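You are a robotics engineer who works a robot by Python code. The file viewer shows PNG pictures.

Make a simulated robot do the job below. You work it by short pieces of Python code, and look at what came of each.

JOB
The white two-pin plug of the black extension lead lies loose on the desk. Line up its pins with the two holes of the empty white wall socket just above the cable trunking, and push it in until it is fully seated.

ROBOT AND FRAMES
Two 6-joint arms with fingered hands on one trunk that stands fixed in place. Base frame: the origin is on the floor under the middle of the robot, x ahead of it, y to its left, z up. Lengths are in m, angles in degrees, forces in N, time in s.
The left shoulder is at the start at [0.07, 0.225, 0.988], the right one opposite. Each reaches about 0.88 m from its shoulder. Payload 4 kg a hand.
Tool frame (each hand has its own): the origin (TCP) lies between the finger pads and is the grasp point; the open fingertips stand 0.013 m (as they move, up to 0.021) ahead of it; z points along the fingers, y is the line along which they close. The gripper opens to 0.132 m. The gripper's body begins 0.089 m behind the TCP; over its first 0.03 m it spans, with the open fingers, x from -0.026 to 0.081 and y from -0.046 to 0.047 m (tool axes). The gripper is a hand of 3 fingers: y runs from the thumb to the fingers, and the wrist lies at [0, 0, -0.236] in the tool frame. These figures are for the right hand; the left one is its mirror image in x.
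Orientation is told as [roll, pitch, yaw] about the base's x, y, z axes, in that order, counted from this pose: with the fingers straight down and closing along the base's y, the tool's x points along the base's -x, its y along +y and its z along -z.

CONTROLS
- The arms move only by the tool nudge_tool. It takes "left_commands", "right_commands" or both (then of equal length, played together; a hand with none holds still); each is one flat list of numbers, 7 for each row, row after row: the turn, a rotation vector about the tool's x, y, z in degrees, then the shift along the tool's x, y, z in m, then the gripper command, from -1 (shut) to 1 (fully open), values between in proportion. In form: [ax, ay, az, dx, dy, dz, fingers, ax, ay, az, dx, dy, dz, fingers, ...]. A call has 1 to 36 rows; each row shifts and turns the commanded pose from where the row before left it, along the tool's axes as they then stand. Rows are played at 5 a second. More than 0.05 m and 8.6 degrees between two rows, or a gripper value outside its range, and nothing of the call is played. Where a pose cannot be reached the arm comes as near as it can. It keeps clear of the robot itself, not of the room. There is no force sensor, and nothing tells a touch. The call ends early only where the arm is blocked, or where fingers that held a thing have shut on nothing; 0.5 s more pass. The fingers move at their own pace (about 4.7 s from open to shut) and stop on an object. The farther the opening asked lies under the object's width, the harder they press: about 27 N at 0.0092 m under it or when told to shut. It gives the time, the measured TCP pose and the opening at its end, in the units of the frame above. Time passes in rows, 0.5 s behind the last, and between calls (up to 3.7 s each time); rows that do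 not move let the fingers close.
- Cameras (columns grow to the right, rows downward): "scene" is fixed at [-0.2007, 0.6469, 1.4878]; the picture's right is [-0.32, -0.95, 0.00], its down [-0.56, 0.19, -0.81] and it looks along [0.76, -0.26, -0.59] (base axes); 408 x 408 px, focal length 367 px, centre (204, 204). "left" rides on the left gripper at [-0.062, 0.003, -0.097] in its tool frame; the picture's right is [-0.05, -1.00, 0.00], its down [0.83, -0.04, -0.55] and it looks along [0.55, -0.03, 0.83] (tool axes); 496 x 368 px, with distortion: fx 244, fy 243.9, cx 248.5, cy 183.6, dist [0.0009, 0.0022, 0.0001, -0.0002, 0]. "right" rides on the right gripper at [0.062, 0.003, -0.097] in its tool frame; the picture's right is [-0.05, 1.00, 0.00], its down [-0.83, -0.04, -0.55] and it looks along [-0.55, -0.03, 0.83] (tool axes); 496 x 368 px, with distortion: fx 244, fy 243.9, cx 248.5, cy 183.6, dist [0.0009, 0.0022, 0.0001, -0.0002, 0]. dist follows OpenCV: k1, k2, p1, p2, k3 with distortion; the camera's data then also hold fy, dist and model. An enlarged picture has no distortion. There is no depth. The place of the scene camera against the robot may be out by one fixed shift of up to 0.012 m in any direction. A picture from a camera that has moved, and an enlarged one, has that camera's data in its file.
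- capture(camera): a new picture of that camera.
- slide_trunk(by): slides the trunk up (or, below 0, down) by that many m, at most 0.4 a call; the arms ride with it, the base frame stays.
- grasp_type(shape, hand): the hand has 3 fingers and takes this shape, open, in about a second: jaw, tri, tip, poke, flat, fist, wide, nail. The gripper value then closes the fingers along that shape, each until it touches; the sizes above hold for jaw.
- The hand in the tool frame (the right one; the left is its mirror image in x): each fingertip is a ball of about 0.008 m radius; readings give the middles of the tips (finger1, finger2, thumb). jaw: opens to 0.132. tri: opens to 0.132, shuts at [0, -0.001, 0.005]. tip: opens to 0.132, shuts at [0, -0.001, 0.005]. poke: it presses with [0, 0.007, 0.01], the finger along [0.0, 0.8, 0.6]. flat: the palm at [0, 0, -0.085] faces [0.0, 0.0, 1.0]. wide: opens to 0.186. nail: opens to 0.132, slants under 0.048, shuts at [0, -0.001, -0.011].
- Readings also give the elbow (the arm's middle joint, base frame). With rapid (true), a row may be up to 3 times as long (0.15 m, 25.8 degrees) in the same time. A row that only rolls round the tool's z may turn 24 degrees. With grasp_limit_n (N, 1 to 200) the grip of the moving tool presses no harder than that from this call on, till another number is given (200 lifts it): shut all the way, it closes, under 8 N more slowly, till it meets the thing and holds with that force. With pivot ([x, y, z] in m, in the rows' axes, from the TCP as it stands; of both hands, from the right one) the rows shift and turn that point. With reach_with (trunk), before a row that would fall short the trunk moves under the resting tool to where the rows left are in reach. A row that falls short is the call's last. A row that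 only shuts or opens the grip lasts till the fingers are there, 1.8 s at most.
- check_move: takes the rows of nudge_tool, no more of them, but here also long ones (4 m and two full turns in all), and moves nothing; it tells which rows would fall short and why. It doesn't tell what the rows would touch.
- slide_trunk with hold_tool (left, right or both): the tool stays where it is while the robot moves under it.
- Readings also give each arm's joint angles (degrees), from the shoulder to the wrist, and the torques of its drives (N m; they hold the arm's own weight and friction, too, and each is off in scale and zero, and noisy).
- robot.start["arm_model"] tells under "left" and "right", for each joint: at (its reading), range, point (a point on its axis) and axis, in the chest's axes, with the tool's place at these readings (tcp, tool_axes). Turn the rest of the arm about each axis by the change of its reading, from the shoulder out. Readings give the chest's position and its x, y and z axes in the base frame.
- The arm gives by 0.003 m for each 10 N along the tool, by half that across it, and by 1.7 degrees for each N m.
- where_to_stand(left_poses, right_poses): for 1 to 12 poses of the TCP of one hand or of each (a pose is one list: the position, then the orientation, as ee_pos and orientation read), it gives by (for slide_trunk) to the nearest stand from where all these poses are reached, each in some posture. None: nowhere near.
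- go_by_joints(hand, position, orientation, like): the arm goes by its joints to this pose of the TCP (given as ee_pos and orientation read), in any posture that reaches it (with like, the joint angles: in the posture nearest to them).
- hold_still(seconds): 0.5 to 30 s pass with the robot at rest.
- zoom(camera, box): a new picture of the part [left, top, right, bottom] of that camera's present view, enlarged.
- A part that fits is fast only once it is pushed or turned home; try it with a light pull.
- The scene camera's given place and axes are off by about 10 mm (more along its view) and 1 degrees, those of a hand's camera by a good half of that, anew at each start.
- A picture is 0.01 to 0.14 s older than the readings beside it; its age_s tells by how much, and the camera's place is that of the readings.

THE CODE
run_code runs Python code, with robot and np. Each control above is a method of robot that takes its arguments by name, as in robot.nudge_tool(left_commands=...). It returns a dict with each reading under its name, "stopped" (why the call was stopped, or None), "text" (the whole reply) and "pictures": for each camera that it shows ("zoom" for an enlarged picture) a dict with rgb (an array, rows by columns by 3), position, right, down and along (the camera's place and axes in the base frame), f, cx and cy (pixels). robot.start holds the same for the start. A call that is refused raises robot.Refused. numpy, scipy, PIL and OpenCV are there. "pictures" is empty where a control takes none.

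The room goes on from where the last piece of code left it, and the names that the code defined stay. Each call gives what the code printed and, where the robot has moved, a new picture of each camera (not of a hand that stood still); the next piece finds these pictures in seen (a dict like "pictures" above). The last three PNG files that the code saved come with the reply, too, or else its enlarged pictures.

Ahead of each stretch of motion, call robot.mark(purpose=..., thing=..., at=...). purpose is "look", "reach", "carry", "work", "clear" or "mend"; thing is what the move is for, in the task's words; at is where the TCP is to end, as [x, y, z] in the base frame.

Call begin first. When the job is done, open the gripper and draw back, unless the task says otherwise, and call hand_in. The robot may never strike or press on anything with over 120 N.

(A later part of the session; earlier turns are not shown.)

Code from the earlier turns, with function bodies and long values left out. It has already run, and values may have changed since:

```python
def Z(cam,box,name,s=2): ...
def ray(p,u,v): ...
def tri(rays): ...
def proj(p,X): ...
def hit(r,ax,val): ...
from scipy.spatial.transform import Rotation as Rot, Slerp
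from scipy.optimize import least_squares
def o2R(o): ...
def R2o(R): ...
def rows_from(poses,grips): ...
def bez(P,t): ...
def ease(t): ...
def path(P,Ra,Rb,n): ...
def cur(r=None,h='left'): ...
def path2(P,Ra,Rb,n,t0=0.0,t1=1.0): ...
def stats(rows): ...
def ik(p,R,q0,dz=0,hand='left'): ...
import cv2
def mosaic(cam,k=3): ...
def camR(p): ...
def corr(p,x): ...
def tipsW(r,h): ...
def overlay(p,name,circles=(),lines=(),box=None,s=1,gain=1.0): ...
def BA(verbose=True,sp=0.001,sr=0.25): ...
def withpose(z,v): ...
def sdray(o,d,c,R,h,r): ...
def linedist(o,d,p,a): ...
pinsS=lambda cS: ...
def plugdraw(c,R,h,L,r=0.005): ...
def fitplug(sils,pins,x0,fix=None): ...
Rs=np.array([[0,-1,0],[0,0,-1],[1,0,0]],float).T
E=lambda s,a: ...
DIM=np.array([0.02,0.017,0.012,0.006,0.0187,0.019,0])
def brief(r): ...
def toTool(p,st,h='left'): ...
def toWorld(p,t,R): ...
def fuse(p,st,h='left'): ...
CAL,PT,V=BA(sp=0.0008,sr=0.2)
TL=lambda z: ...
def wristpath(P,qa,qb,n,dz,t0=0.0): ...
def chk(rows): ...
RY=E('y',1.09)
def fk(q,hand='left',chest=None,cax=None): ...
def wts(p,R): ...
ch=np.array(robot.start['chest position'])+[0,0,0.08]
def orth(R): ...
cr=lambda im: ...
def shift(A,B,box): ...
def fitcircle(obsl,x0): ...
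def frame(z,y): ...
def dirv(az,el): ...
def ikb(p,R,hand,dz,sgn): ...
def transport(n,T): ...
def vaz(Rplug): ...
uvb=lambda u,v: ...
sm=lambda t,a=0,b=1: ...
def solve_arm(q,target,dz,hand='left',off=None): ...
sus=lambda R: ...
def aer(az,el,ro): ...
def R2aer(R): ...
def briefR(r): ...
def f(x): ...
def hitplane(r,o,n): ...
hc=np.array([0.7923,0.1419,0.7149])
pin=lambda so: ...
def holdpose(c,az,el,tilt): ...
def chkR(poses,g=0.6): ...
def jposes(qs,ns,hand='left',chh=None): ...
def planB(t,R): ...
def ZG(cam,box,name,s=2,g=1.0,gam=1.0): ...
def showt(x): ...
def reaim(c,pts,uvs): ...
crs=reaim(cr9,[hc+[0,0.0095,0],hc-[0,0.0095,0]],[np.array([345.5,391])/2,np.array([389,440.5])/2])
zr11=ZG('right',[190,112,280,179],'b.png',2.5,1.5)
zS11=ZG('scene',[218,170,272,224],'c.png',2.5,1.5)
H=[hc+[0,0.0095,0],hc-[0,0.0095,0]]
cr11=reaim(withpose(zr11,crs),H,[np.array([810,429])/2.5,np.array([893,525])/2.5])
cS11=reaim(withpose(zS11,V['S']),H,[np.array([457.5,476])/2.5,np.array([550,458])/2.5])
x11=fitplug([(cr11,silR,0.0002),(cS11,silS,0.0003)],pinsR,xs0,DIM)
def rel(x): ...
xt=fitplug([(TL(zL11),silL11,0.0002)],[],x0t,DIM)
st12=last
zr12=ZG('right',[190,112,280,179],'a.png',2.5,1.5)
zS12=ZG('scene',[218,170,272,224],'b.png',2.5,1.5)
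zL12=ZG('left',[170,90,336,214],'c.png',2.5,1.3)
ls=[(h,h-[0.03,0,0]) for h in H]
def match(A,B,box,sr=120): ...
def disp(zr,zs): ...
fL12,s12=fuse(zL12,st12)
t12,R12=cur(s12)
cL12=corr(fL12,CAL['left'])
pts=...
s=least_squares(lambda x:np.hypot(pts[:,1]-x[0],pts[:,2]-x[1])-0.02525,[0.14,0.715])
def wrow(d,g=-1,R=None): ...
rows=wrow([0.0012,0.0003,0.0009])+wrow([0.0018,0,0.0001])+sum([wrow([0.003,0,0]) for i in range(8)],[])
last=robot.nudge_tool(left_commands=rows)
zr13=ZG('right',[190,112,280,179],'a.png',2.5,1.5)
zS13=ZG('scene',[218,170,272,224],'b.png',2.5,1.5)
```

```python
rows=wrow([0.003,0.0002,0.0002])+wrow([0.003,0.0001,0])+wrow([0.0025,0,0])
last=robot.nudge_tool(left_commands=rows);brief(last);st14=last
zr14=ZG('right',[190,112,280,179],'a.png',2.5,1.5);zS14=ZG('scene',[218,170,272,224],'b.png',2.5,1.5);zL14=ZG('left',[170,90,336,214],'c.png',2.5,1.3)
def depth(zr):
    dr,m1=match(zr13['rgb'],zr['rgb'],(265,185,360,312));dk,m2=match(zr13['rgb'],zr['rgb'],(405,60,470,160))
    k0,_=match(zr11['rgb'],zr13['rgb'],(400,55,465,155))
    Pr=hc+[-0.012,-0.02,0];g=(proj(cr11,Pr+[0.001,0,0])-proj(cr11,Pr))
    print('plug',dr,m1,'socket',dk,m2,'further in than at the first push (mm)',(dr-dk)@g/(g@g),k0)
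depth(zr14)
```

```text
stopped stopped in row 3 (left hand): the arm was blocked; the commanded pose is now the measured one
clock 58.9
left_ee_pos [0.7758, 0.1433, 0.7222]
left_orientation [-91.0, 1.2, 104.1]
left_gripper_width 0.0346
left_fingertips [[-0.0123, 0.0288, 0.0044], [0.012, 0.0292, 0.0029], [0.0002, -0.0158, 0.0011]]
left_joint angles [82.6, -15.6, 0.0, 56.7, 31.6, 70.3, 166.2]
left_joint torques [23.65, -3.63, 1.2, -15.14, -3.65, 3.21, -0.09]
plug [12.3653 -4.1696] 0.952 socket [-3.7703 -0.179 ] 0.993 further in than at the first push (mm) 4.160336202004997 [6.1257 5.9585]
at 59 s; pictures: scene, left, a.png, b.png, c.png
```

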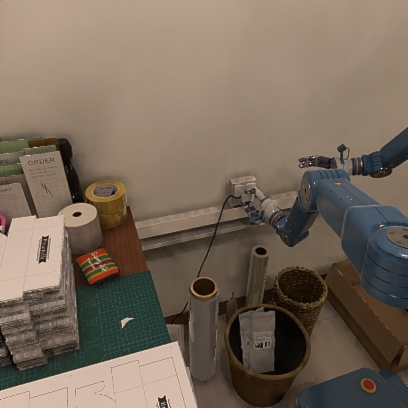

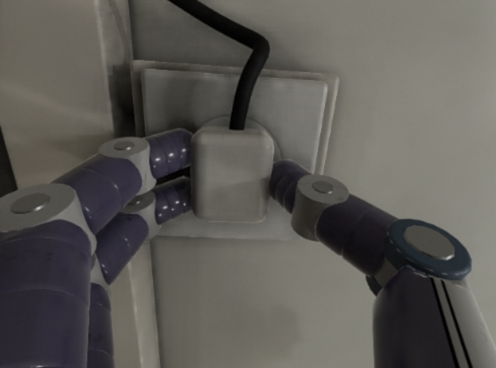

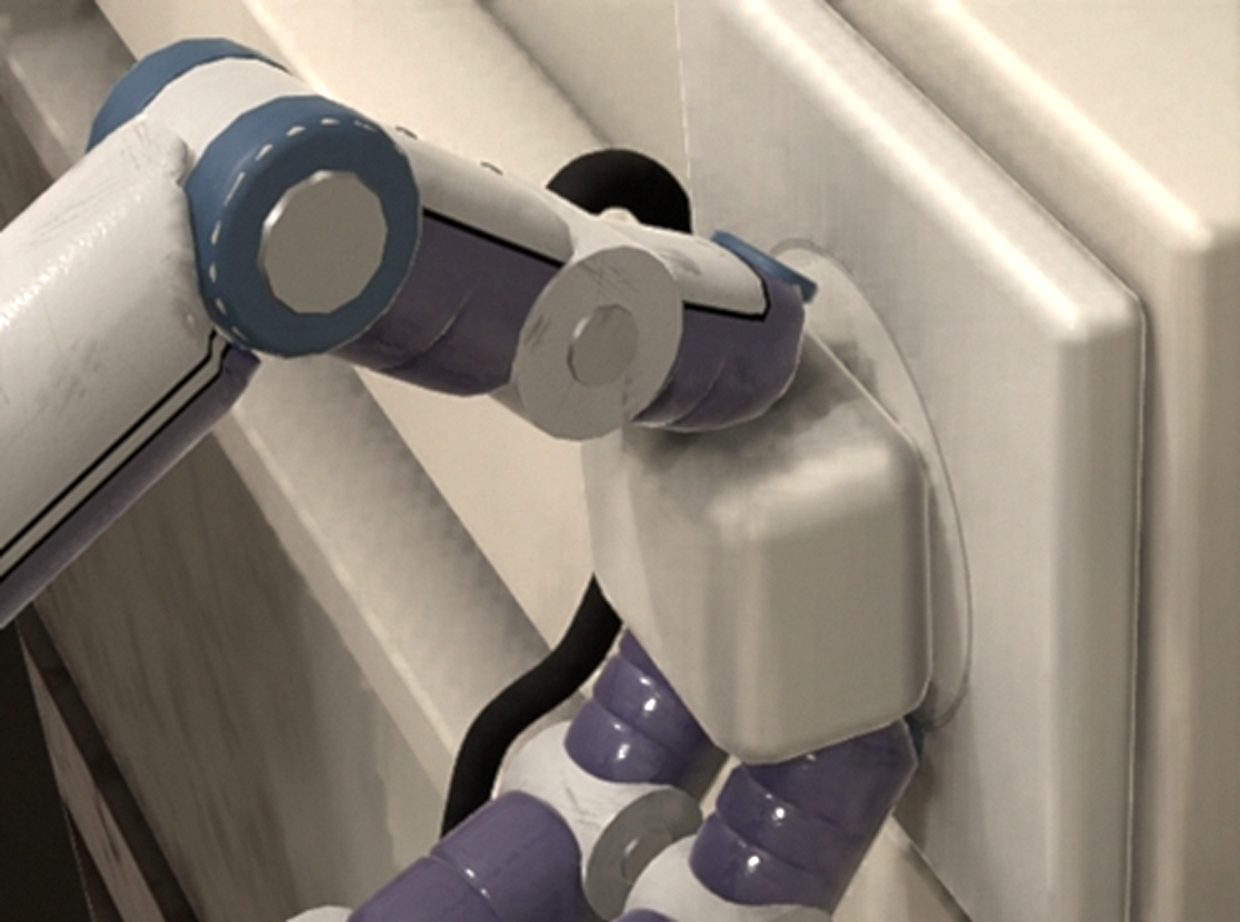

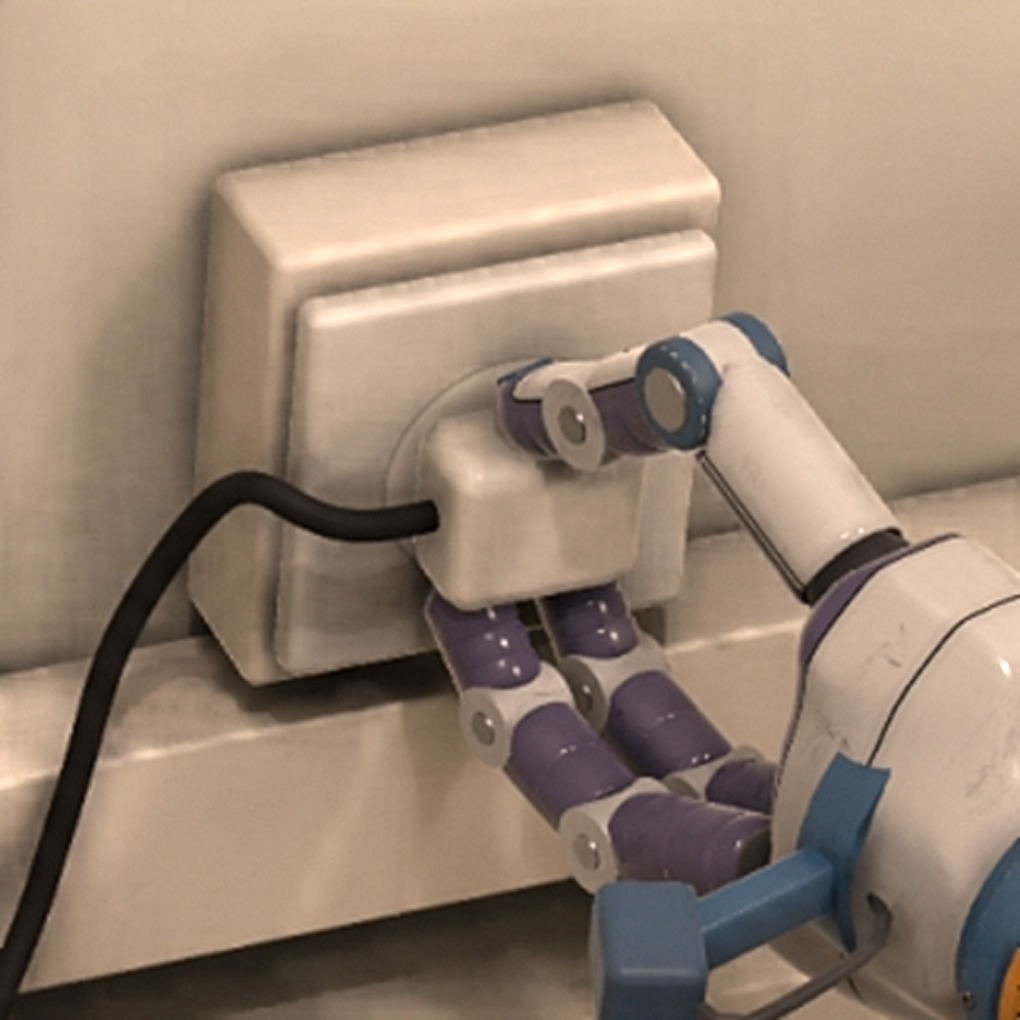

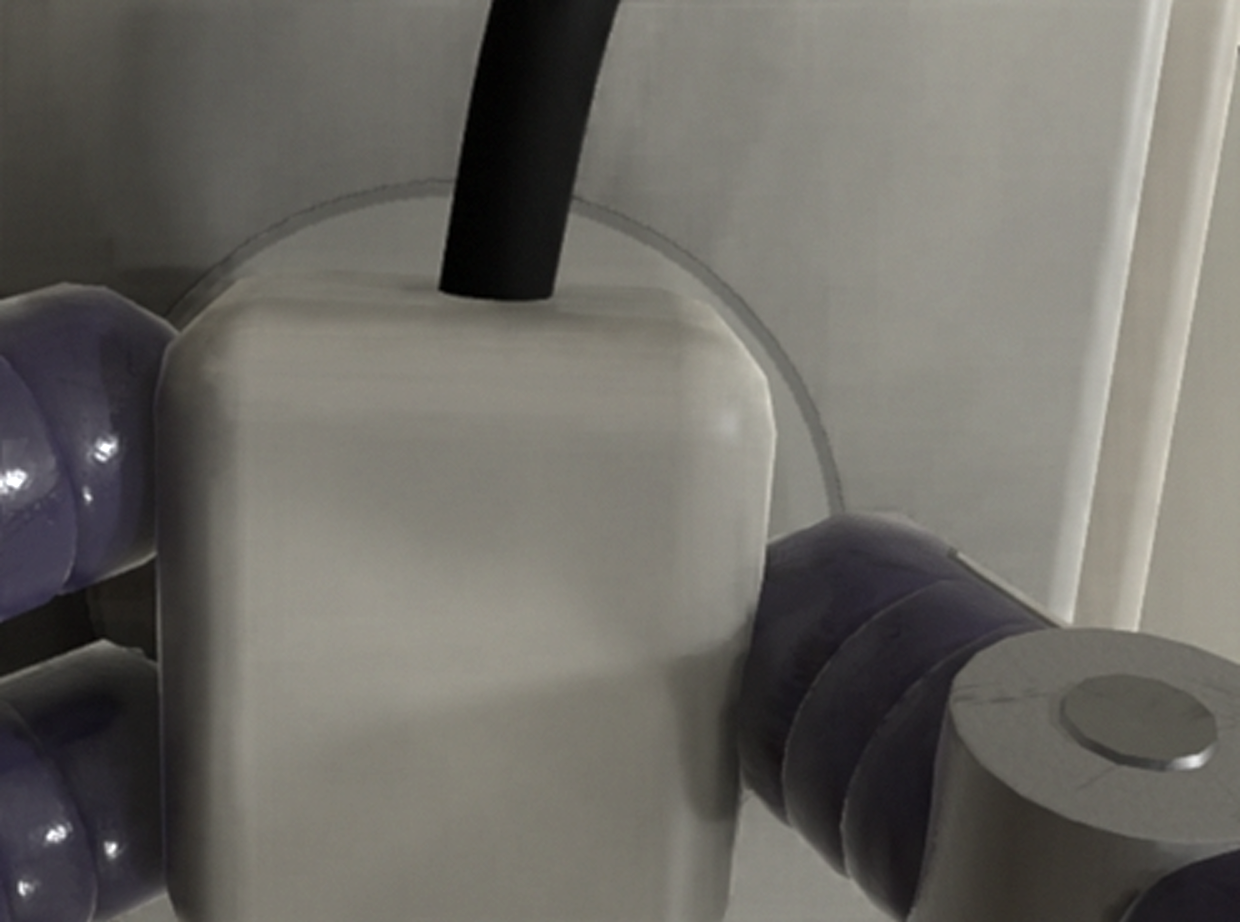

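```python
k,_=match(zr11['rgb'],zr14['rgb'],(400,55,465,155));print(k)
cr14=reaim(withpose(zr14,cr11),H,[np.array([810,429])/2.5+k*0.85,np.array([893,525])/2.5+k*0.9])
silR14=np.array([(815,337),(860,389),(900,435),(918,460),(927,490),(930,580),(932,675),(922,705),(900,720),(840,742),(770,763),(742,762),(718,745),(670,685),(622,622),(597,578)])/2.5
silS14=np.array([(421,440),(432,422),(450,414),(495,406),(415,545),(425,570),(445,600),(465,611),(540,598),(610,584),(630,570),(638,548),(641,480)])/2.5
x14=fitplug([(cr14,silR14,0.0002),(cS11,silS14,0.0003)],[],np.r_[hc-[0.012,0,0],np.radians(R2o(Rs)),DIM],DIM);rel(x14)
```

```text
[2.3369 5.7808]
[-0.2459 -0.9134  0.1084] [ 0.0607 -0.038  -0.0484] [-0.   0.2  0.  -0.2]
c [0.7807 0.1419 0.7149] o [-90.3564   0.8709  89.2667] dims [39.9892 34.0222 24.0399] r,L,sp,off [ 5.9895 18.7    19.      0.    ] cost 28.659982971324748 39
rot [-0.8732 -0.3508 -0.7305] centre [-11.5918   0.0436   0.0096] tips-holes [array([19.2267, -0.3483,  0.0562]), array([18.9836, -0.3445,  0.345 ])]
at 59 s; pictures: none, as the robot has not moved
```

```python
fL14,s14=fuse(zL14,st14);t14,R14=cur(s14)
robot.mark(purpose='work',thing='white two-pin plug, light pull to check it',at=[0.7695,0.1428,0.7165])
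ps=path2([t14,[0.7695,0.1428,0.7165]],R14,R12,4)
last=robot.nudge_tool(left_commands=rows_from(ps,[-1]*4));brief(last);st15=last
zr15=ZG('right',[190,112,280,179],'a.png',2.5,1.5);zS15=ZG('scene',[218,170,272,224],'b.png',2.5,1.5)
depth(zr15)
```

```text
stopped None
clock 60.0
left_ee_pos [0.7732, 0.1427, 0.7172]
left_orientation [-91.7, -0.3, 103.4]
left_gripper_width 0.0301
left_fingertips [[-0.0111, 0.0243, 0.0062], [0.0113, 0.0241, 0.0051], [0.0002, -0.0203, 0.0032]]
left_joint angles [81.4, -15.2, 0.0, 56.0, 30.0, 71.3, 165.5]
left_joint torques [10.75, -2.09, 1.38, -2.54, 0.2, 0.13, -0.34]
plug [11.4209 -7.9305] 0.969 socket [-5.1302 -5.1438] 0.996 further in than at the first push (mm) 4.16447254647623 [6.1257 5.9585]
at 60 s; pictures: scene, left, a.png, b.png
```

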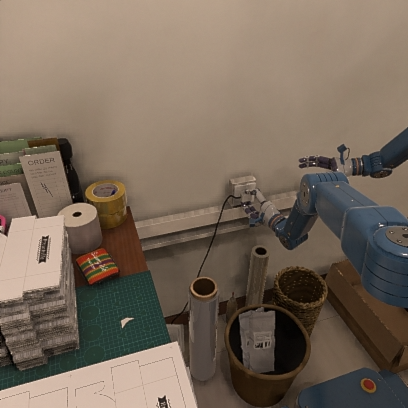

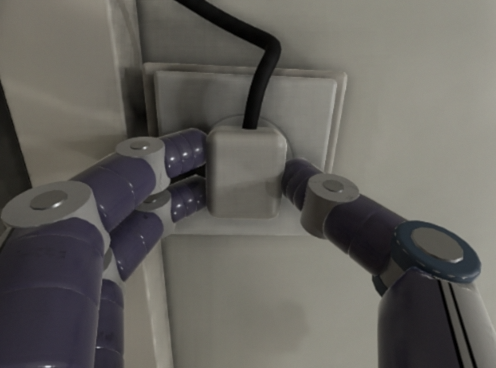

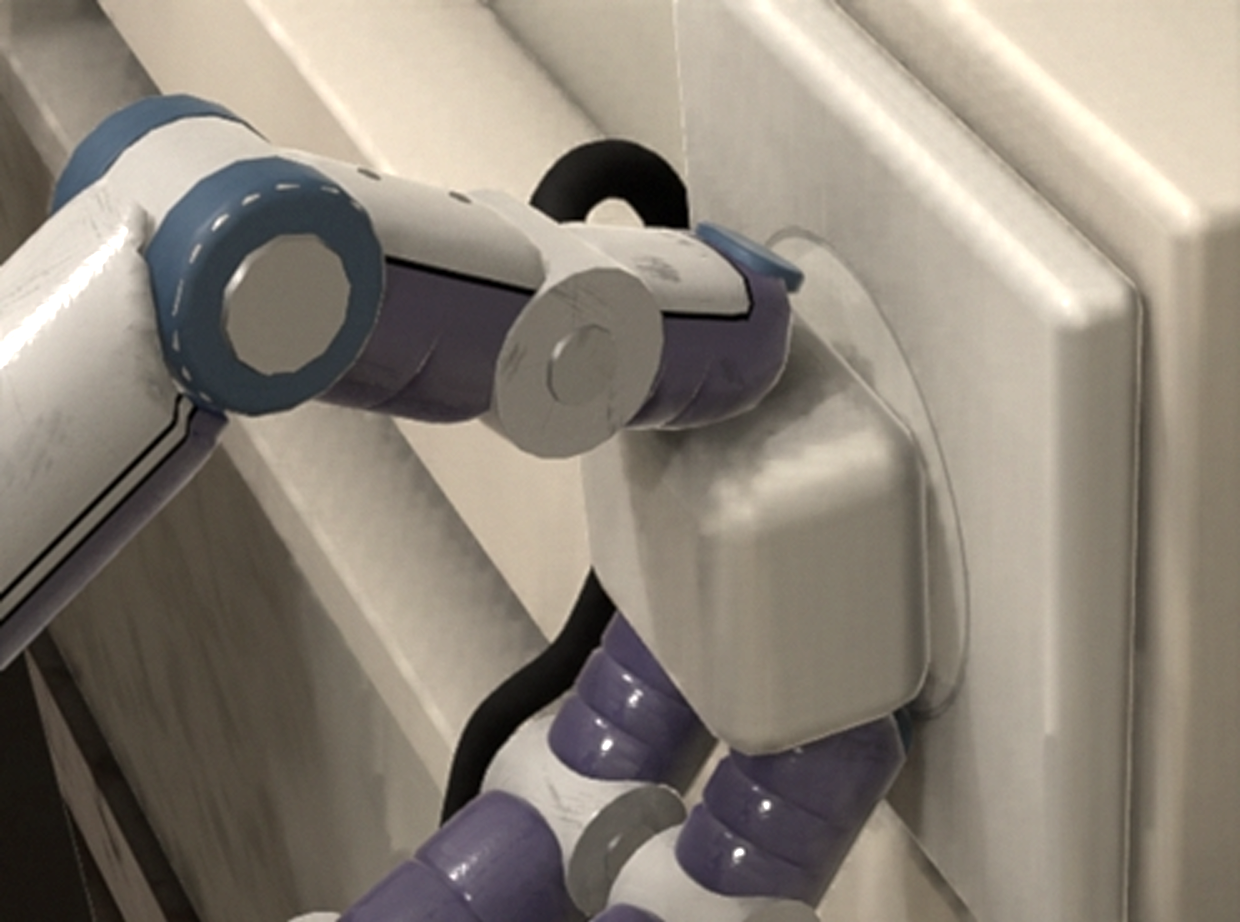

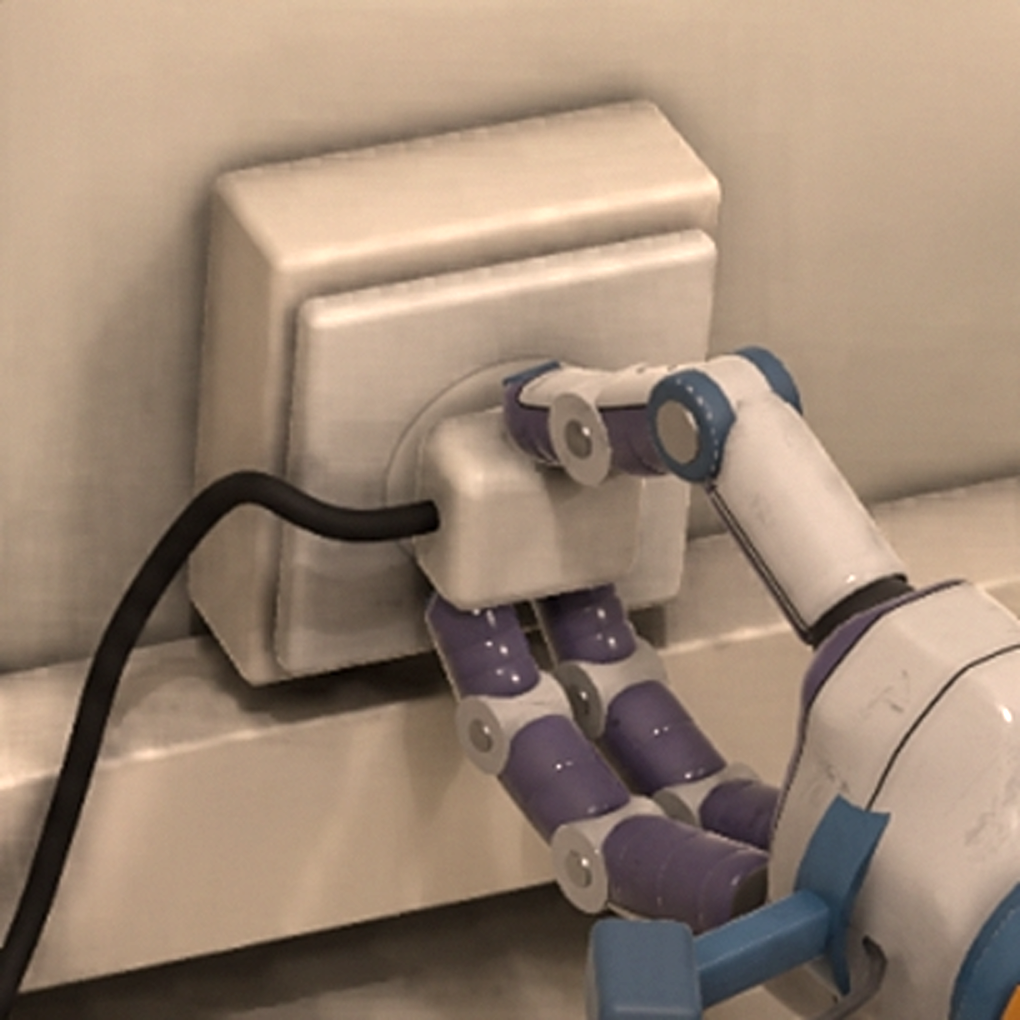

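```python
zb15=ZG('scene',[150,310,210,370],'a.png',2.5,1.9);zr15b=ZG('right',[100,150,260,269],'b.png',2.5,2.0,0.8)
```

```text
at 60 s; pictures: a.png, b.png
```

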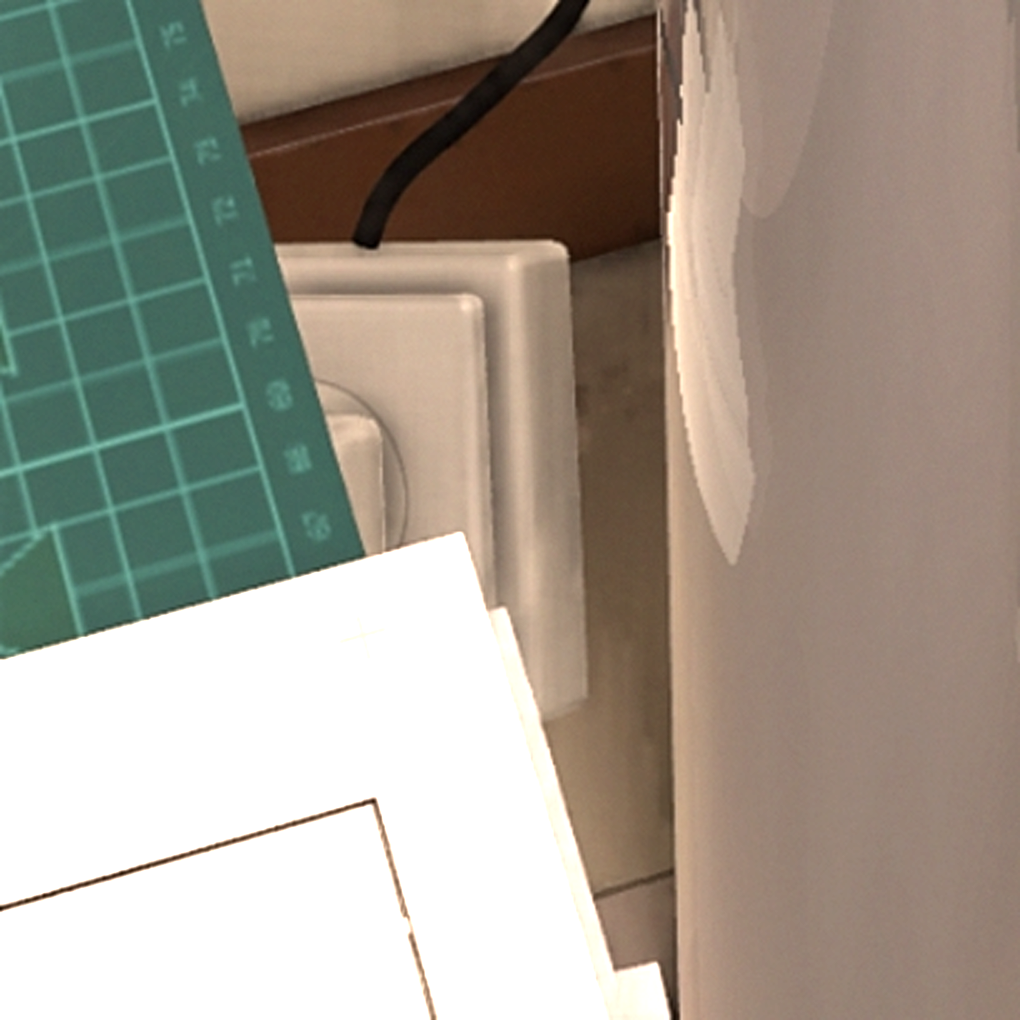

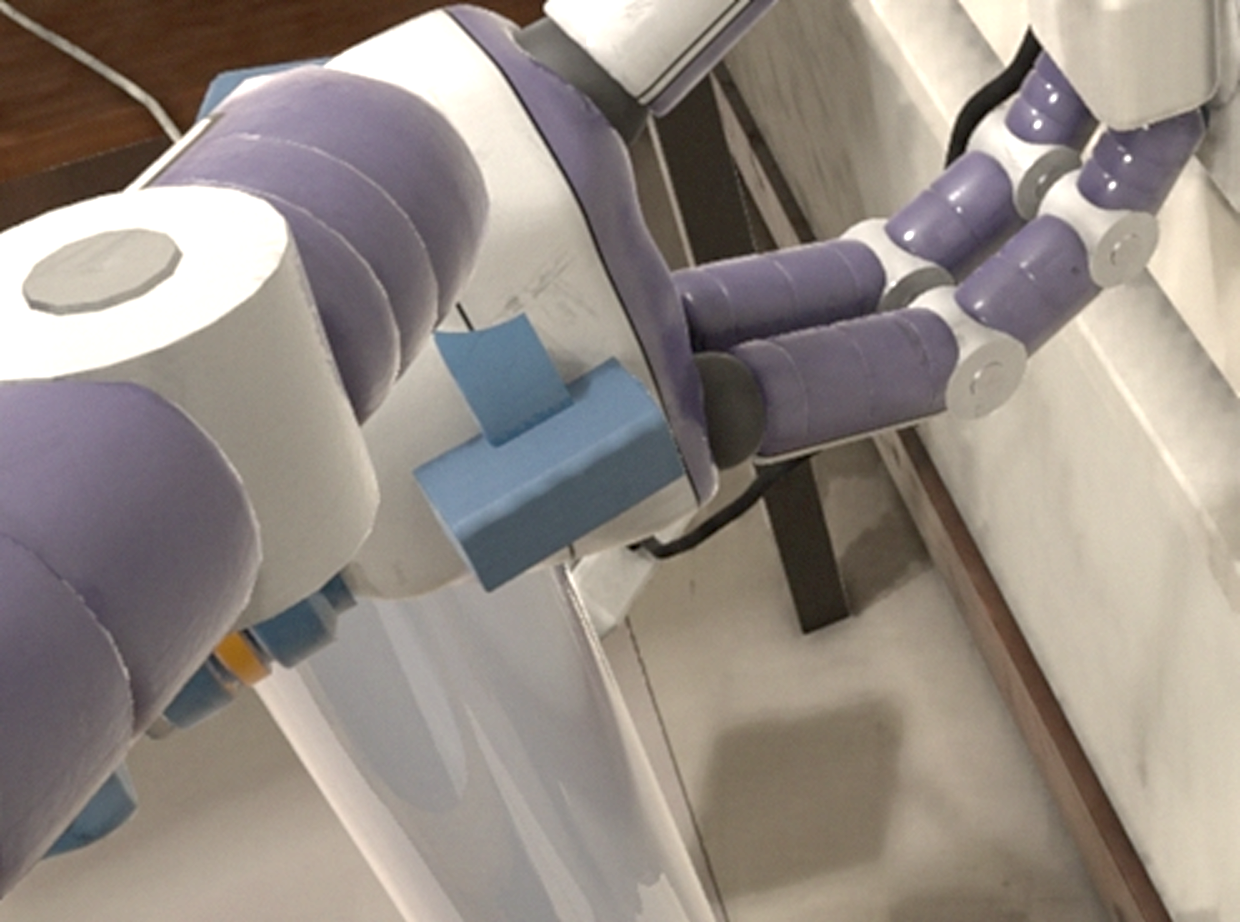

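```python
cb15=withpose(zb15,V['S']);cr15=withpose(zr15b,crs)
BA_,BH,PA,PH=0.05,0.013,0.0415,0.009
def f(x):
    R=Rot.from_rotvec(x[3:6]).as_matrix();c=x[:3];a=BA_;h=BH
    pts=[((a,0,0),(366,244)),((a,-a,h),(518,255)),((a,-a,-h),(570,240)),((-a,-a,-h),(588,702)),((PA,-PA,h+PH),(470,296)),((PA,-PA,h),(486,292))]
    r=np.concatenate([proj(cb15,c+R@p)-np.array(uv)/2.5 for p,uv in pts])
    r2=[linedist(*ray(cb15,295/2.5,295/2.5),c+R@[PA,0,h+PH],R[:,1])/0.0006,linedist(*ray(cb15,280/2.5,243/2.5),c+R@[a,0,-h],R[:,1])/0.0006]
    e=proj(cr15,c+R@[a,0,0])-np.array([632,546])/2.5
    return np.r_[r,r2,e*0.5]
s=least_squares(f,np.r_[0.63,0.47,0.21,Rot.from_matrix(E('z',-30)@E('y',-50)).as_rotvec()],x_scale=0.01)
cB=s.x[:3];RBk=Rot.from_rotvec(s.x[3:6]).as_matrix();print(cB,s.fun.round(1));print(RBk.T)
def gripB(c,Rb,phi,sgn,vv=-0.03,ww=0.003):
    u,v,w=Rb.T;z=v*np.cos(np.radians(phi))-w*np.sin(np.radians(phi));R=frame(z,sgn*u);return c+vv*v+ww*w-0.005*z,R
rollc=np.array([0.593,0.363])
def handpts(p,R,half=0.08):
    P=[(s*0.022,y,z) for s in(-1,1) for y,z in [(half,0.013),(-half,0.013),(half,-0.02),(-half,-0.04),(0.05,-0.09),(-0.05,-0.09)]]+[(0.055,0,-0.10),(0.055,0,-0.125),(-0.081,0.012,-0.09),(-0.081,-0.012,-0.09),(-0.081,0,-0.12)]+[(0.045*np.cos(a),0.045*np.sin(a),z) for a in np.arange(8)*np.pi/4 for z in (-0.13,-0.18,-0.236)]
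    return np.array([p+R@np.array(q) for q in P])
Rf=E('z',-18);cf=np.array([0.592,0.655,0.45+BH])
for phi in (40,50,60):
  for sgn in (1,-1):
    p,R=gripB(cB,RBk,phi,sgn);hp=handpts(p,R)
    print(phi,sgn,p.round(3),R[:,2].round(2),'cam',(-R[:,0]).round(2),'roll clr',(np.linalg.norm(hp[:,:2]-rollc,axis=1).min()-0.052).round(3))
    for dz in (-0.22,-0.28):
        q,e=ikb(p,R,'left',dz,1);pf,Rff=gripB(cf,Rf,phi,sgn);q2,e2=ikb(pf,Rff,'left',dz,1);c_=np.array(robot.start['chest position'])+[0,0,dz]
        print('   ',dz,q.round(0),round(e,3),np.array(fk(q,'left',c_)[2])[[3,5]].round(2).tolist(),'|',q2.round(0),np.array(fk(q2,'left',c_)[2])[[3,4,5]].round(2).tolist())
```

```text
[0.6314 0.4777 0.2207] [-3.3  0.3  0.3 -1.1  2.6 -0.3  1.4  2.6 -1.4  0.3  0.4 -0.  -0.1  1.8
  1.7 -0.2]
[[ 0.7333 -0.1923  0.6521]
 [ 0.5333  0.7576 -0.3763]
 [-0.4217  0.6237  0.6581]]
40 1 [0.611 0.456 0.237] [ 0.68  0.18 -0.71] cam [-0.02 -0.96 -0.26] roll clr -0.016
    -0.22 [ 86.  25.   0.  74. -16.  34. -14.] 0.0 [[0.36, 0.36, 0.72], [0.44, 0.41, 0.41]] | [ 120.   36.    0.   84.   68.   45. -137.] [[0.31, 0.41, 0.87], [0.39, 0.44, 0.81], [0.51, 0.45, 0.63]]
    -0.28 [ 98.  30.   0.  86. -14.  34. -23.] 0.0 [[0.35, 0.39, 0.72], [0.44, 0.41, 0.41]] | [ 130.   38.    0.   88.   71.   49. -145.] [[0.28, 0.42, 0.85], [0.37, 0.44, 0.79], [0.51, 0.45, 0.63]]
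40 -1 [0.611 0.456 0.237] [ 0.68  0.18 -0.71] cam [0.02 0.96 0.26] roll clr -0.005
    -0.22 [ 86.  25.   0.  74. -16.  34. 166.] 0.0 [[0.36, 0.36, 0.72], [0.44, 0.41, 0.41]] | [120.  36.   0.  84.  68.  45.  43.] [[0.31, 0.41, 0.87], [0.39, 0.44, 0.81], [0.51, 0.45, 0.63]]
    -0.28 [ 98.  30.   0.  86. -14.  34. 157.] 0.0 [[0.35, 0.39, 0.72], [0.44, 0.41, 0.41]] | [130.  38.   0.  88.  71.  49.  35.] [[0.28, 0.42, 0.85], [0.37, 0.44, 0.79], [0.51, 0.45, 0.63]]
50 1 [0.611 0.457 0.238] [ 0.67  0.01 -0.75] cam [-0.14 -0.98 -0.13] roll clr -0.006
    -0.22 [ 86.  30.   0.  70. -45.  31.   8.] 0.0 [[0.35, 0.38, 0.72], [0.44, 0.45, 0.42]] | [ 123.   38.    0.   80.   85.   39. -156.] [[0.3, 0.42, 0.88], [0.38, 0.45, 0.82], [0.52, 0.48, 0.66]]
    -0.28 [ 99.  35.   0.  81. -43.  27.  -1.] 0.0 [[0.33, 0.41, 0.72], [0.44, 0.45, 0.42]] | [ 133.   40.    0.   82.   88.   44. -163.] [[0.27, 0.43, 0.85], [0.36, 0.46, 0.8], [0.52, 0.48, 0.66]]
50 -1 [0.611 0.457 0.238] [ 0.67  0.01 -0.75] cam [0.14 0.98 0.13] roll clr 0.01
    -0.22 [  86.   30.    0.   70.  -45.   31. -172.] 0.0 [[0.35, 0.38, 0.72], [0.44, 0.45, 0.42]] | [123.  38.   0.  80.  85.  39.  24.] [[0.3, 0.42, 0.88], [0.38, 0.45, 0.82], [0.52, 0.48, 0.66]]
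    -0.28 [ 99.  35.   0.  81. -43.  27. 179.] 0.0 [[0.33, 0.41, 0.72], [0.44, 0.45, 0.42]] | [133.  40.   0.  82.  88.  44.  17.] [[0.27, 0.43, 0.85], [0.36, 0.46, 0.8], [0.52, 0.48, 0.66]]
60 1 [0.611 0.458 0.238] [ 0.63 -0.16 -0.76] cam [-0.25 -0.97 -0.  ] roll clr 0.006
    -0.22 [ 83.  33.   0.  61. -75.  33.  35.] 0.0 [[0.34, 0.4, 0.71], [0.45, 0.49, 0.43]] | [124.  40.   0.  73. 108.  38. 180.] [[0.29, 0.43, 0.88], [0.38, 0.47, 0.83], [0.53, 0.51, 0.69]]
    -0.28 [ 97.  38.   0.  74. -79.  28.  31.] 0.0 [[0.33, 0.42, 0.71], [0.45, 0.49, 0.43]] | [132.  41.   0.  75. 109.  44. 176.] [[0.27, 0.44, 0.85], [0.36, 0.47, 0.81], [0.53, 0.51, 0.69]]
60 -1 [0.611 0.458 0.238] [ 0.63 -0.16 -0.76] cam [0.25 0.97 0.  ] roll clr 0.027
    -0.22 [  83.   33.    0.   61.  -75.   33. -145.] 0.0 [[0.34, 0.4, 0.71], [0.45, 0.49, 0.43]] | [124.  40.   0.  73. 108.  38.  -0.] [[0.29, 0.43, 0.88], [0.38, 0.47, 0.83], [0.53, 0.51, 0.69]]
    -0.28 [  97.   38.    0.   74.  -79.   28. -149.] 0.0 [[0.33, 0.42, 0.71], [0.45, 0.49, 0.43]] | [132.  41.   0.  75. 109.  44.  -4.] [[0.27, 0.44, 0.85], [0.36, 0.47, 0.81], [0.53, 0.51, 0.69]]
at 60 s; pictures: none, as the robot has not moved
```

```python
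def gripC(c,Rb,phi=35):
    u,v,w=Rb.T;z=v*np.cos(np.radians(phi))-w*np.sin(np.radians(phi));R=frame(z,-u);return c+0.0445*w-0.005*z,R
pC,RC=gripC(cB,RBk);DZ=-0.27
print(pC,RC[:,2],ikb(pC,RC,'left',0.08+DZ,1),ikb(*gripC(cf,Rf),'left',0.08+DZ,1))
fL15,s15=fuse(seen['left'],st15);t15,R15=cur(s15);t15c=np.array([0.7695,0.1428,0.7165])
ppre=pC-0.16*RC[:,2]-[0,0,DZ]
n=20
psL=path2([t15c+[0.002,0,0],t15c+[-0.10,0.005,0.005],[0.60,0.27,0.76],ppre],R15,RC,n,0.1)
q=np.array(st15['left_joint angles'])
for i,(p,R) in enumerate(psL):
    q,e=ik(p,R,q,0.08)
    if i%2==0: print(i,q.round(0),p.round(3),handpts(p,R,0.055)[:,2].min().round(3))
hp=handpts(ppre,RC,0.055);print('roll clr',(np.linalg.norm(hp[:,:2]-rollc,axis=1).min()-0.052).round(3),'max y',hp[:,1].max(),hp[hp[:,1].argmax()],np.array(fk(q,'left',ch)[2])[[3,4,5]].round(2))
tr,Rr=cur(st15,'right');Rv2=frame(dirv(70,-3),dirv(-20,0));psR=path2([tr,[0.66,-0.06,0.9],[0.64,-0.06,1.02]],Rr,Rv2,n)
open_=wrow([0.002,0,0],-0.1,R15)+[0,0,0,0,0,0,-0.1]
rowsL=rows_from(psL,[-0.1]*n);rowsR=rows_from(psR,[0.3]*n)
print(stats(rowsL),robot.check_move(left_commands=rowsL,right_commands=rowsR)['text'][:200])
```

```text
[0.6092 0.5041 0.2534] [ 0.6787  0.2629 -0.6857] (array([ 80.4175,  26.9082,   0.    ,  65.8677, -13.262 ,  33.0269,
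       164.6643]), np.float64(4.228806482991784e-12)) (array([118.1837,  36.4458,   0.    ,  79.9183,  63.8933,  46.1968,
        44.6239]), np.float64(1.387074936786078e-08))
0 [ 82. -15.   0.  57.  30.  72. 166.] [0.772 0.143 0.716] 0.661
2 [ 84. -16.   0.  64.  30.  75. 168.] [0.752 0.145 0.718] 0.662
4 [ 90. -17.   0.  75.  31.  77. 171.] [0.727 0.153 0.72 ] 0.664
6 [ 95. -17.   0.  87.  31.  77. 173.] [0.698 0.169 0.724] 0.666
8 [101. -16.   0.  98.  28.  76. 175.] [0.667 0.196 0.726] 0.667
10 [105. -10.   0. 108.  23.  74. 174.] [0.635 0.232 0.724] 0.665
12 [108.  -1.   0. 115.  14.  73. 169.] [0.603 0.278 0.717] 0.658
14 [110.  14.   0. 118.   5.  70. 159.] [0.573 0.328 0.702] 0.644
16 [110.  29.   0. 118.  -3.  64. 148.] [0.544 0.38  0.68 ] 0.625
18 [110.  41.   0. 116.  -8.  57. 138.] [0.519 0.426 0.655] 0.602
20 [109.  49.   0. 112. -11.  52. 133.] [0.501 0.462 0.633] 0.581
roll clr 0.031 max y 0.5173240815287387 [0.4275 0.5173 0.7132] [[0.28 0.47 1.11]
 [0.31 0.46 1.01]
 [0.32 0.4  0.8 ]]
(20, np.float64(3.52), np.float64(0.0314)) every row is in reach
left fingertips at the last pose, as now bent (base frame): [[0.483, 0.479, 0.615], [0.484, 0.456, 0.608], [0.515, 0.458, 0.643]]
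right fingertips at the last pose, as now bent (
at 60 s; pictures: scene
```

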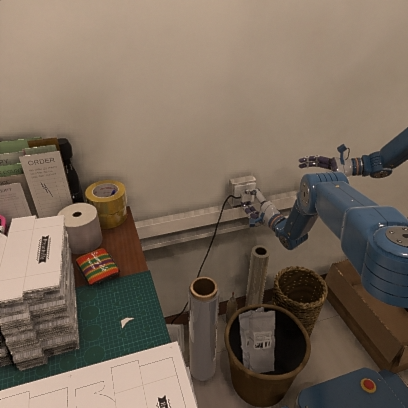

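```python
BOX={'desk':([-0.5,0.55,0.73],[0.8,1.3,0.755]),'cards':([-0.1,0.525,0.75],[0.255,0.98,0.805]),'apron':([-0.5,0.583,0.693],[0.77,0.615,0.73]),'post':([0.43,0.608,0.43],[0.46,0.64,0.73]),'shelf':([0.446,0.612,0.435],[0.735,0.98,0.45]),'leg':([0.735,0.583,0],[0.772,0.62,0.73]),'wall':([0.827,-2,0],[1,2,2]),'trunking':([0.79,-0.3,0.55],[0.83,1,0.67]),'socket':([0.792,0.09,0.66],[0.83,0.195,0.77])}
CYL={'roll':(0.593,0.363,0.053,0.517),'bin':(0.481,0.151,0.16,0.285),'film':(0.778,0.05,0.042,0.42),'basket':(0.655,-0.088,0.115,0.29)}
def sdf(P):
    out={}
    for k,(a,b) in BOX.items():
        a=np.array(a);b=np.array(b);q=np.abs(P-(a+b)/2)-(b-a)/2;out[k]=np.linalg.norm(np.maximum(q,0),axis=1)+np.minimum(q.max(1),0)
    for k,(x,y,r,h) in CYL.items():
        q=np.c_[np.hypot(P[:,0]-x,P[:,1]-y)-r,P[:,2]-h];out[k]=np.linalg.norm(np.maximum(q,0),axis=1)+np.minimum(q.max(1),0)
    return out
def spheres(p,R,q,dz,half=0.04):
    S_=[(p+R@[s*0.012,y,z],0.011,'finger') for s in(-1,1) for y,z in [(half,0.005),(half+0.008,-0.015),(half+0.017,-0.045),(0.04,-0.08)]]+[(p+R@[0,-y,z],0.013,'thumb') for y,z in [(half,0.002),(half+0.012,-0.02),(half+0.02,-0.05)]]
    S_+=[(p+R@[0,y,-0.11],0.03,'palm') for y in(-0.02,0.02)]+[(p+R@[0.045,0,z],0.012,'sensor') for z in(-0.10,-0.12)]+[(p+R@[-0.068,0,z],0.02,'cam') for z in(-0.10,-0.12)]+[(p+R@[0,0,z],r,'wrist') for z,r in[(-0.15,0.04),(-0.19,0.05),(-0.236,0.058)]]
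    pts=fk(q,'left',np.array(robot.start['chest position'])+[0,0,dz])[2];pts=[RY@a for a in pts]
    S_+=[(pts[3],0.085,'elbow')]+[(pts[4]+(pts[5]-pts[4])*t,0.068-0.015*t,'forearm') for t in np.linspace(-0.2,1,7)]+[(pts[1]+(pts[3]-pts[1])*t,0.07,'upper') for t in (0.4,0.7)]
    return S_
def clear(p,R,q,dz,half=0.04,extra=()):
    S_=spheres(p,R,q,dz,half)+list(extra);P=np.array([s[0] for s in S_]);r=np.array([s[1] for s in S_])
    o=[(round(float((d-r).min()),3),k,S_[int((d-r).argmin())][2]) for k,d in sdf(P).items()];return sorted(o)[:3]
DZ=-0.24;ppre=pC-0.10*RC[:,2]-[0,0,DZ];n=22
psL=path2([t15c+[0.002,0,0],t15c+[-0.11,0.01,0.0],[0.56,0.27,0.72],[0.49,0.43,0.62],ppre],R15,RC,n,0.08,0.9)
q=np.array(st15['left_joint angles'])
for i,(p,R) in enumerate(psL):
    q,e=ik(p,R,q,0.08)
    if i%2==0: print(i,q.round(0),p.round(3),clear(p,R,q,0.08))
for d in np.linspace(0,DZ,5): print(d,clear(ppre+[0,0,d],RC,q,0.08+d))
for s_ in (0.07,0.035,0):
    p=pC-s_*RC[:,2];q,e=ik(p,RC,q,0.08+DZ);print(q.round(),clear(p,RC,q,0.08+DZ))
p,R=gripC(cf,Rf);q,e=ikb(p,R,'left',0.08+DZ,1);print(q.round(),clear(p,R,q,0.08+DZ))
psR=path2([tr,[0.66,-0.06,0.9],[0.64,-0.06,1.0]],Rr,Rv2,n)
rowsL=rows_from(psL,[-0.1]*n);rowsR=rows_from(psR,[0.3]*n)
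print(stats(rowsL),robot.check_move(left_commands=rowsL,right_commands=rowsR)['text'][:100])
```

```text
0 [ 82. -15.   0.  57.  30.  72. 166.] [0.772 0.143 0.716] [(0.001, 'socket', 'finger'), (0.001, 'trunking', 'finger'), (0.036, 'wall', 'finger')]
2 [ 85. -16.   0.  66.  30.  76. 169.] [0.746 0.147 0.716] [(0.025, 'trunking', 'finger'), (0.026, 'socket', 'finger'), (0.061, 'wall', 'finger')]
4 [ 90. -17.   0.  78.  31.  79. 172.] [0.713 0.159 0.716] [(0.061, 'trunking', 'finger'), (0.062, 'socket', 'finger'), (0.097, 'wall', 'finger')]
6 [ 95. -16.   0.  91.  29.  80. 175.] [0.674 0.182 0.713] [(0.097, 'socket', 'thumb'), (0.103, 'trunking', 'finger'), (0.132, 'wall', 'thumb')]
8 [ 98. -12.   0. 102.  25.  81. 177.] [0.634 0.216 0.706] [(0.134, 'socket', 'thumb'), (0.147, 'trunking', 'finger'), (0.158, 'roll', 'finger')]
10 [100.  -4.   0. 110.  17.  82. 174.] [0.596 0.261 0.693] [(0.132, 'roll', 'finger'), (0.175, 'trunking', 'thumb'), (0.177, 'socket', 'thumb')]
12 [100.   8.   0. 114.   7.  80. 167.] [0.564 0.311 0.673] [(0.107, 'roll', 'finger'), (0.176, 'desk', 'cam'), (0.196, 'trunking', 'thumb')]
14 [100.  21.   0. 114.  -3.  74. 158.] [0.541 0.362 0.649] [(0.084, 'roll', 'finger'), (0.128, 'desk', 'cam'), (0.16, 'apron', 'cam')]
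16 [ 99.  30.   0. 110.  -8.  65. 152.] [0.528 0.406 0.622] [(0.069, 'roll', 'finger'), (0.088, 'desk', 'cam'), (0.116, 'apron', 'cam')]
18 [ 98.  34.   0. 104. -10.  57. 149.] [0.526 0.441 0.596] [(0.062, 'desk', 'cam'), (0.068, 'roll', 'finger'), (0.083, 'apron', 'cam')]
20 [ 95.  35.   0.  97. -11.  50. 149.] [0.532 0.465 0.576] [(0.052, 'desk', 'cam'), (0.064, 'apron', 'cam'), (0.072, 'roll', 'finger')]
22 [ 92.  34.   0.  92. -12.  48. 153.] [0.541 0.478 0.562] [(0.055, 'desk', 'cam'), (0.057, 'apron', 'cam'), (0.073, 'post', 'cam')]
0.0 [(0.055, 'desk', 'cam'), (0.057, 'apron', 'cam'), (0.073, 'post', 'cam')]
-0.06 [(0.045, 'roll', 'thumb'), (0.073, 'post', 'cam'), (0.075, 'desk', 'forearm')]
-0.12 [(0.033, 'roll', 'thumb'), (0.069, 'desk', 'forearm'), (0.073, 'post', 'cam')]
-0.18 [(0.033, 'roll', 'thumb'), (0.063, 'desk', 'forearm'), (0.073, 'post', 'cam')]
-0.24 [(0.033, 'roll', 'thumb'), (0.06, 'desk', 'forearm'), (0.071, 'cards', 'elbow')]
[ 87.  30.   0.  83. -12.  43. 157.] [(0.034, 'roll', 'thumb'), (0.074, 'desk', 'forearm'), (0.074, 'post', 'cam')]
[ 81.  27.   0.  71. -12.  38. 163.] [(0.032, 'roll', 'sensor'), (0.08, 'shelf', 'cam'), (0.082, 'post', 'cam')]
[ 73.  25.   0.  57. -13.  31. 169.] [(0.023, 'roll', 'sensor'), (0.088, 'shelf', 'cam'), (0.101, 'post', 'cam')]
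[113.  35.   0.  77.  63.  44.  48.] [(0.037, 'desk', 'forearm'), (0.037, 'shelf', 'finger'), (0.038, 'apron', 'cam')]
(22, np.float64(3.51), np.float64(0.0315)) left hand would fall short: row 7 (row 7: joint 6 at its end (1 is at the shoulder); short by 0.027
at 60 s; pictures: scene
```

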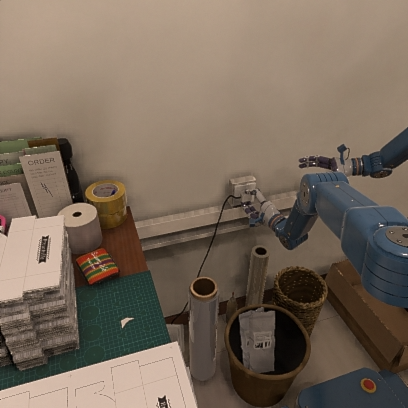

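```python
DZ=-0.26;ppre=pC-0.10*RC[:,2]-[0,0,DZ];n=22
psL=path2([t15c,t15c+[-0.11,0.005,0.0],[0.56,0.27,0.72],[0.49,0.43,0.63],ppre],R12,RC,n,0.08,0.9)
psL=[(p,R@E('z',12*sm(i/n,0.06,0.33)*(1-sm(i/n,0.4,0.85)))) for i,(p,R) in enumerate(psL)]
q=np.array(st15['left_joint angles']);Q=[];cl=[]
for p,R in psL: q,e=ik(p,R,q,0.08);Q.append(q);cl.append(clear(p,R,q,0.08)[0])
print(np.max(Q,0).round(),sorted(cl[3:])[0],clear(ppre+[0,0,DZ],RC,q,0.08+DZ))
psR=path2([tr,[0.66,-0.06,0.9],[0.64,-0.06,1.0]],Rr,Rv2,n)
rowsL=rows_from(psL,[-0.1]*n);rowsR=rows_from(psR,[0.3]*n)
c=robot.check_move(left_commands=rowsL,right_commands=rowsR)['text'];print(stats(rowsL),c[:100])
if 'every row' in c:
    robot.mark(purpose='clear',thing='white two-pin plug',at=[float(v) for v in t15c])
    last=robot.nudge_tool(left_commands=[0,0,0,0,0,0,-0.2]);brief(last)
    if last['left_gripper_width']>0.045:
        robot.mark(purpose='mend',thing='block of the extension lead, to put it back on its shelf',at=[float(v) for v in pC])
        last=robot.nudge_tool(left_commands=rowsL,right_commands=rowsR);brief(last);briefR(last);st16=last
```

```text
[102.  37.   0. 116.  31.  81. 169.] (0.039, 'desk', 'cam') [(0.033, 'roll', 'thumb'), (0.049, 'desk', 'forearm'), (0.057, 'cards', 'elbow')]
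(22, np.float64(4.64), np.float64(0.0314)) every row is in reach
left fingertips at the last pose, as now bent (base frame): [[0.53, 0.497, 0.5
stopped None
clock 61.2
left_ee_pos [0.7698, 0.1414, 0.7135]
left_orientation [-91.5, -0.5, 103.6]
left_gripper_width 0.0543
left_fingertips [[-0.0122, 0.0349, 0.0053], [0.012, 0.0342, 0.0049], [0.0002, -0.0365, 0.004]]
left_joint angles [81.2, -15.2, 0.0, 56.2, 30.1, 71.5, 165.4]
left_joint torques [14.02, -2.68, 1.24, -5.5, -0.32, 1.24, -0.22]
stopped None
clock 66.7
left_ee_pos [0.5431, 0.4799, 0.579]
left_orientation [-43.7, -19.1, 92.2]
left_gripper_width 0.0597
left_fingertips [[-0.0119, 0.0368, 0.0044], [0.0118, 0.038, 0.0052], [0.0005, -0.0388, 0.0037]]
left_joint angles [95.6, 36.1, 0.0, 94.5, -12.2, 47.1, 149.5]
left_joint torques [10.47, -1.62, 1.16, -2.17, -0.11, 1.12, -0.24]
right_ee_pos [0.6408, -0.0611, 1.0004]
right_orientation [3.9, 87.0, -106.0]
right_gripper_width 0.0858
right_fingertips [[0.012, 0.0507, 0.0051], [-0.012, 0.0511, 0.0056], [-0.0008, -0.0522, 0.0041]]
right_joint angles [132.0, 10.1, 0.0, 95.1, 94.7, -75.2, -55.9]
right_joint torques [15.64, -1.02, 0.45, -3.78, 0.3, -0.76, 0.01]
at 67 s; pictures: scene, right, left
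```

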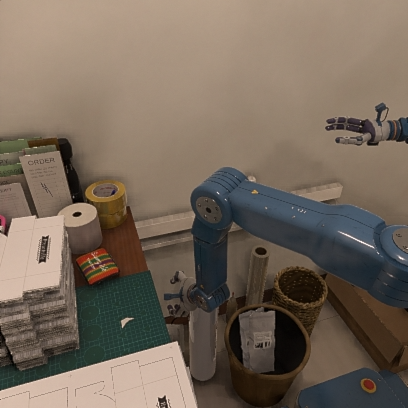

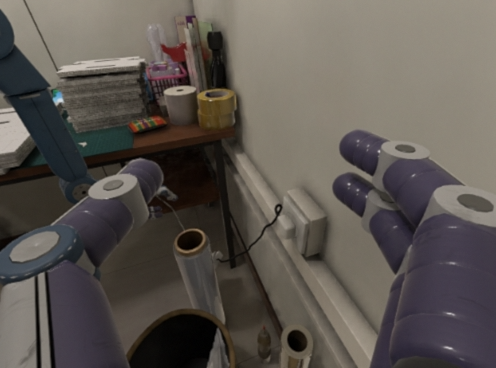

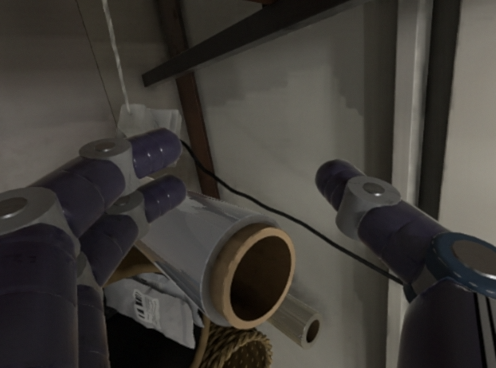

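```python
def boxlines(c,R,lo,hi):
    import itertools
    P={k:c+R@np.array([(lo,hi)[k[i]][i] for i in range(3)]) for k in itertools.product((0,1),repeat=3)}
    return [(P[a],P[b]) for a in P for b in P if a<b and sum(x!=y for x,y in zip(a,b))==1]
def blocklines(c,R): return boxlines(c,R,(-.05,-.05,-BH),(.05,.05,BH))+boxlines(c,R,(-PA,-PA,BH),(PA,PA,BH+PH))+boxlines(c,R,(-.0175,-.0175,BH+PH),(.0175,.0175,BH+PH+.045))
zL16=ZG('left',[60,60,220,179],'a.png',2.5,2.0);fL16,s16=fuse(zL16,st16);cL16=corr(fL16,CAL['left'])
overlay(cL16,'a.png',lines=blocklines(cB,RBk),s=2.5,gain=2)
L16=withpose(robot.capture(camera='left')['pictures']['left'],cL16)
circ=lambda x,y,r,z:[(np.array([x+r*np.cos(a),y+r*np.sin(a),z]),np.array([x+r*np.cos(a+.2),y+r*np.sin(a+.2),z])) for a in np.arange(0,6.3,.2)]
overlay(L16,'b.png',lines=circ(0.593,0.363,0.0444,0.516)+circ(0.593,0.363,0.052,0.3)+circ(0.593,0.363,0.052,0.49),s=2.5,gain=2)
zr16=ZG('right',[250,180,340,247],'c.png',2,1.4)
print([hit(ray(L16,*uv),0,x).round(3) for uv,x in [((128,108),0.603),((104,0),0.59)]])
```

```text
[array([0.603, 0.532, 0.249]), array([0.59 , 0.646, 0.319])]
at 67 s; pictures: a.png, b.png, c.png
```

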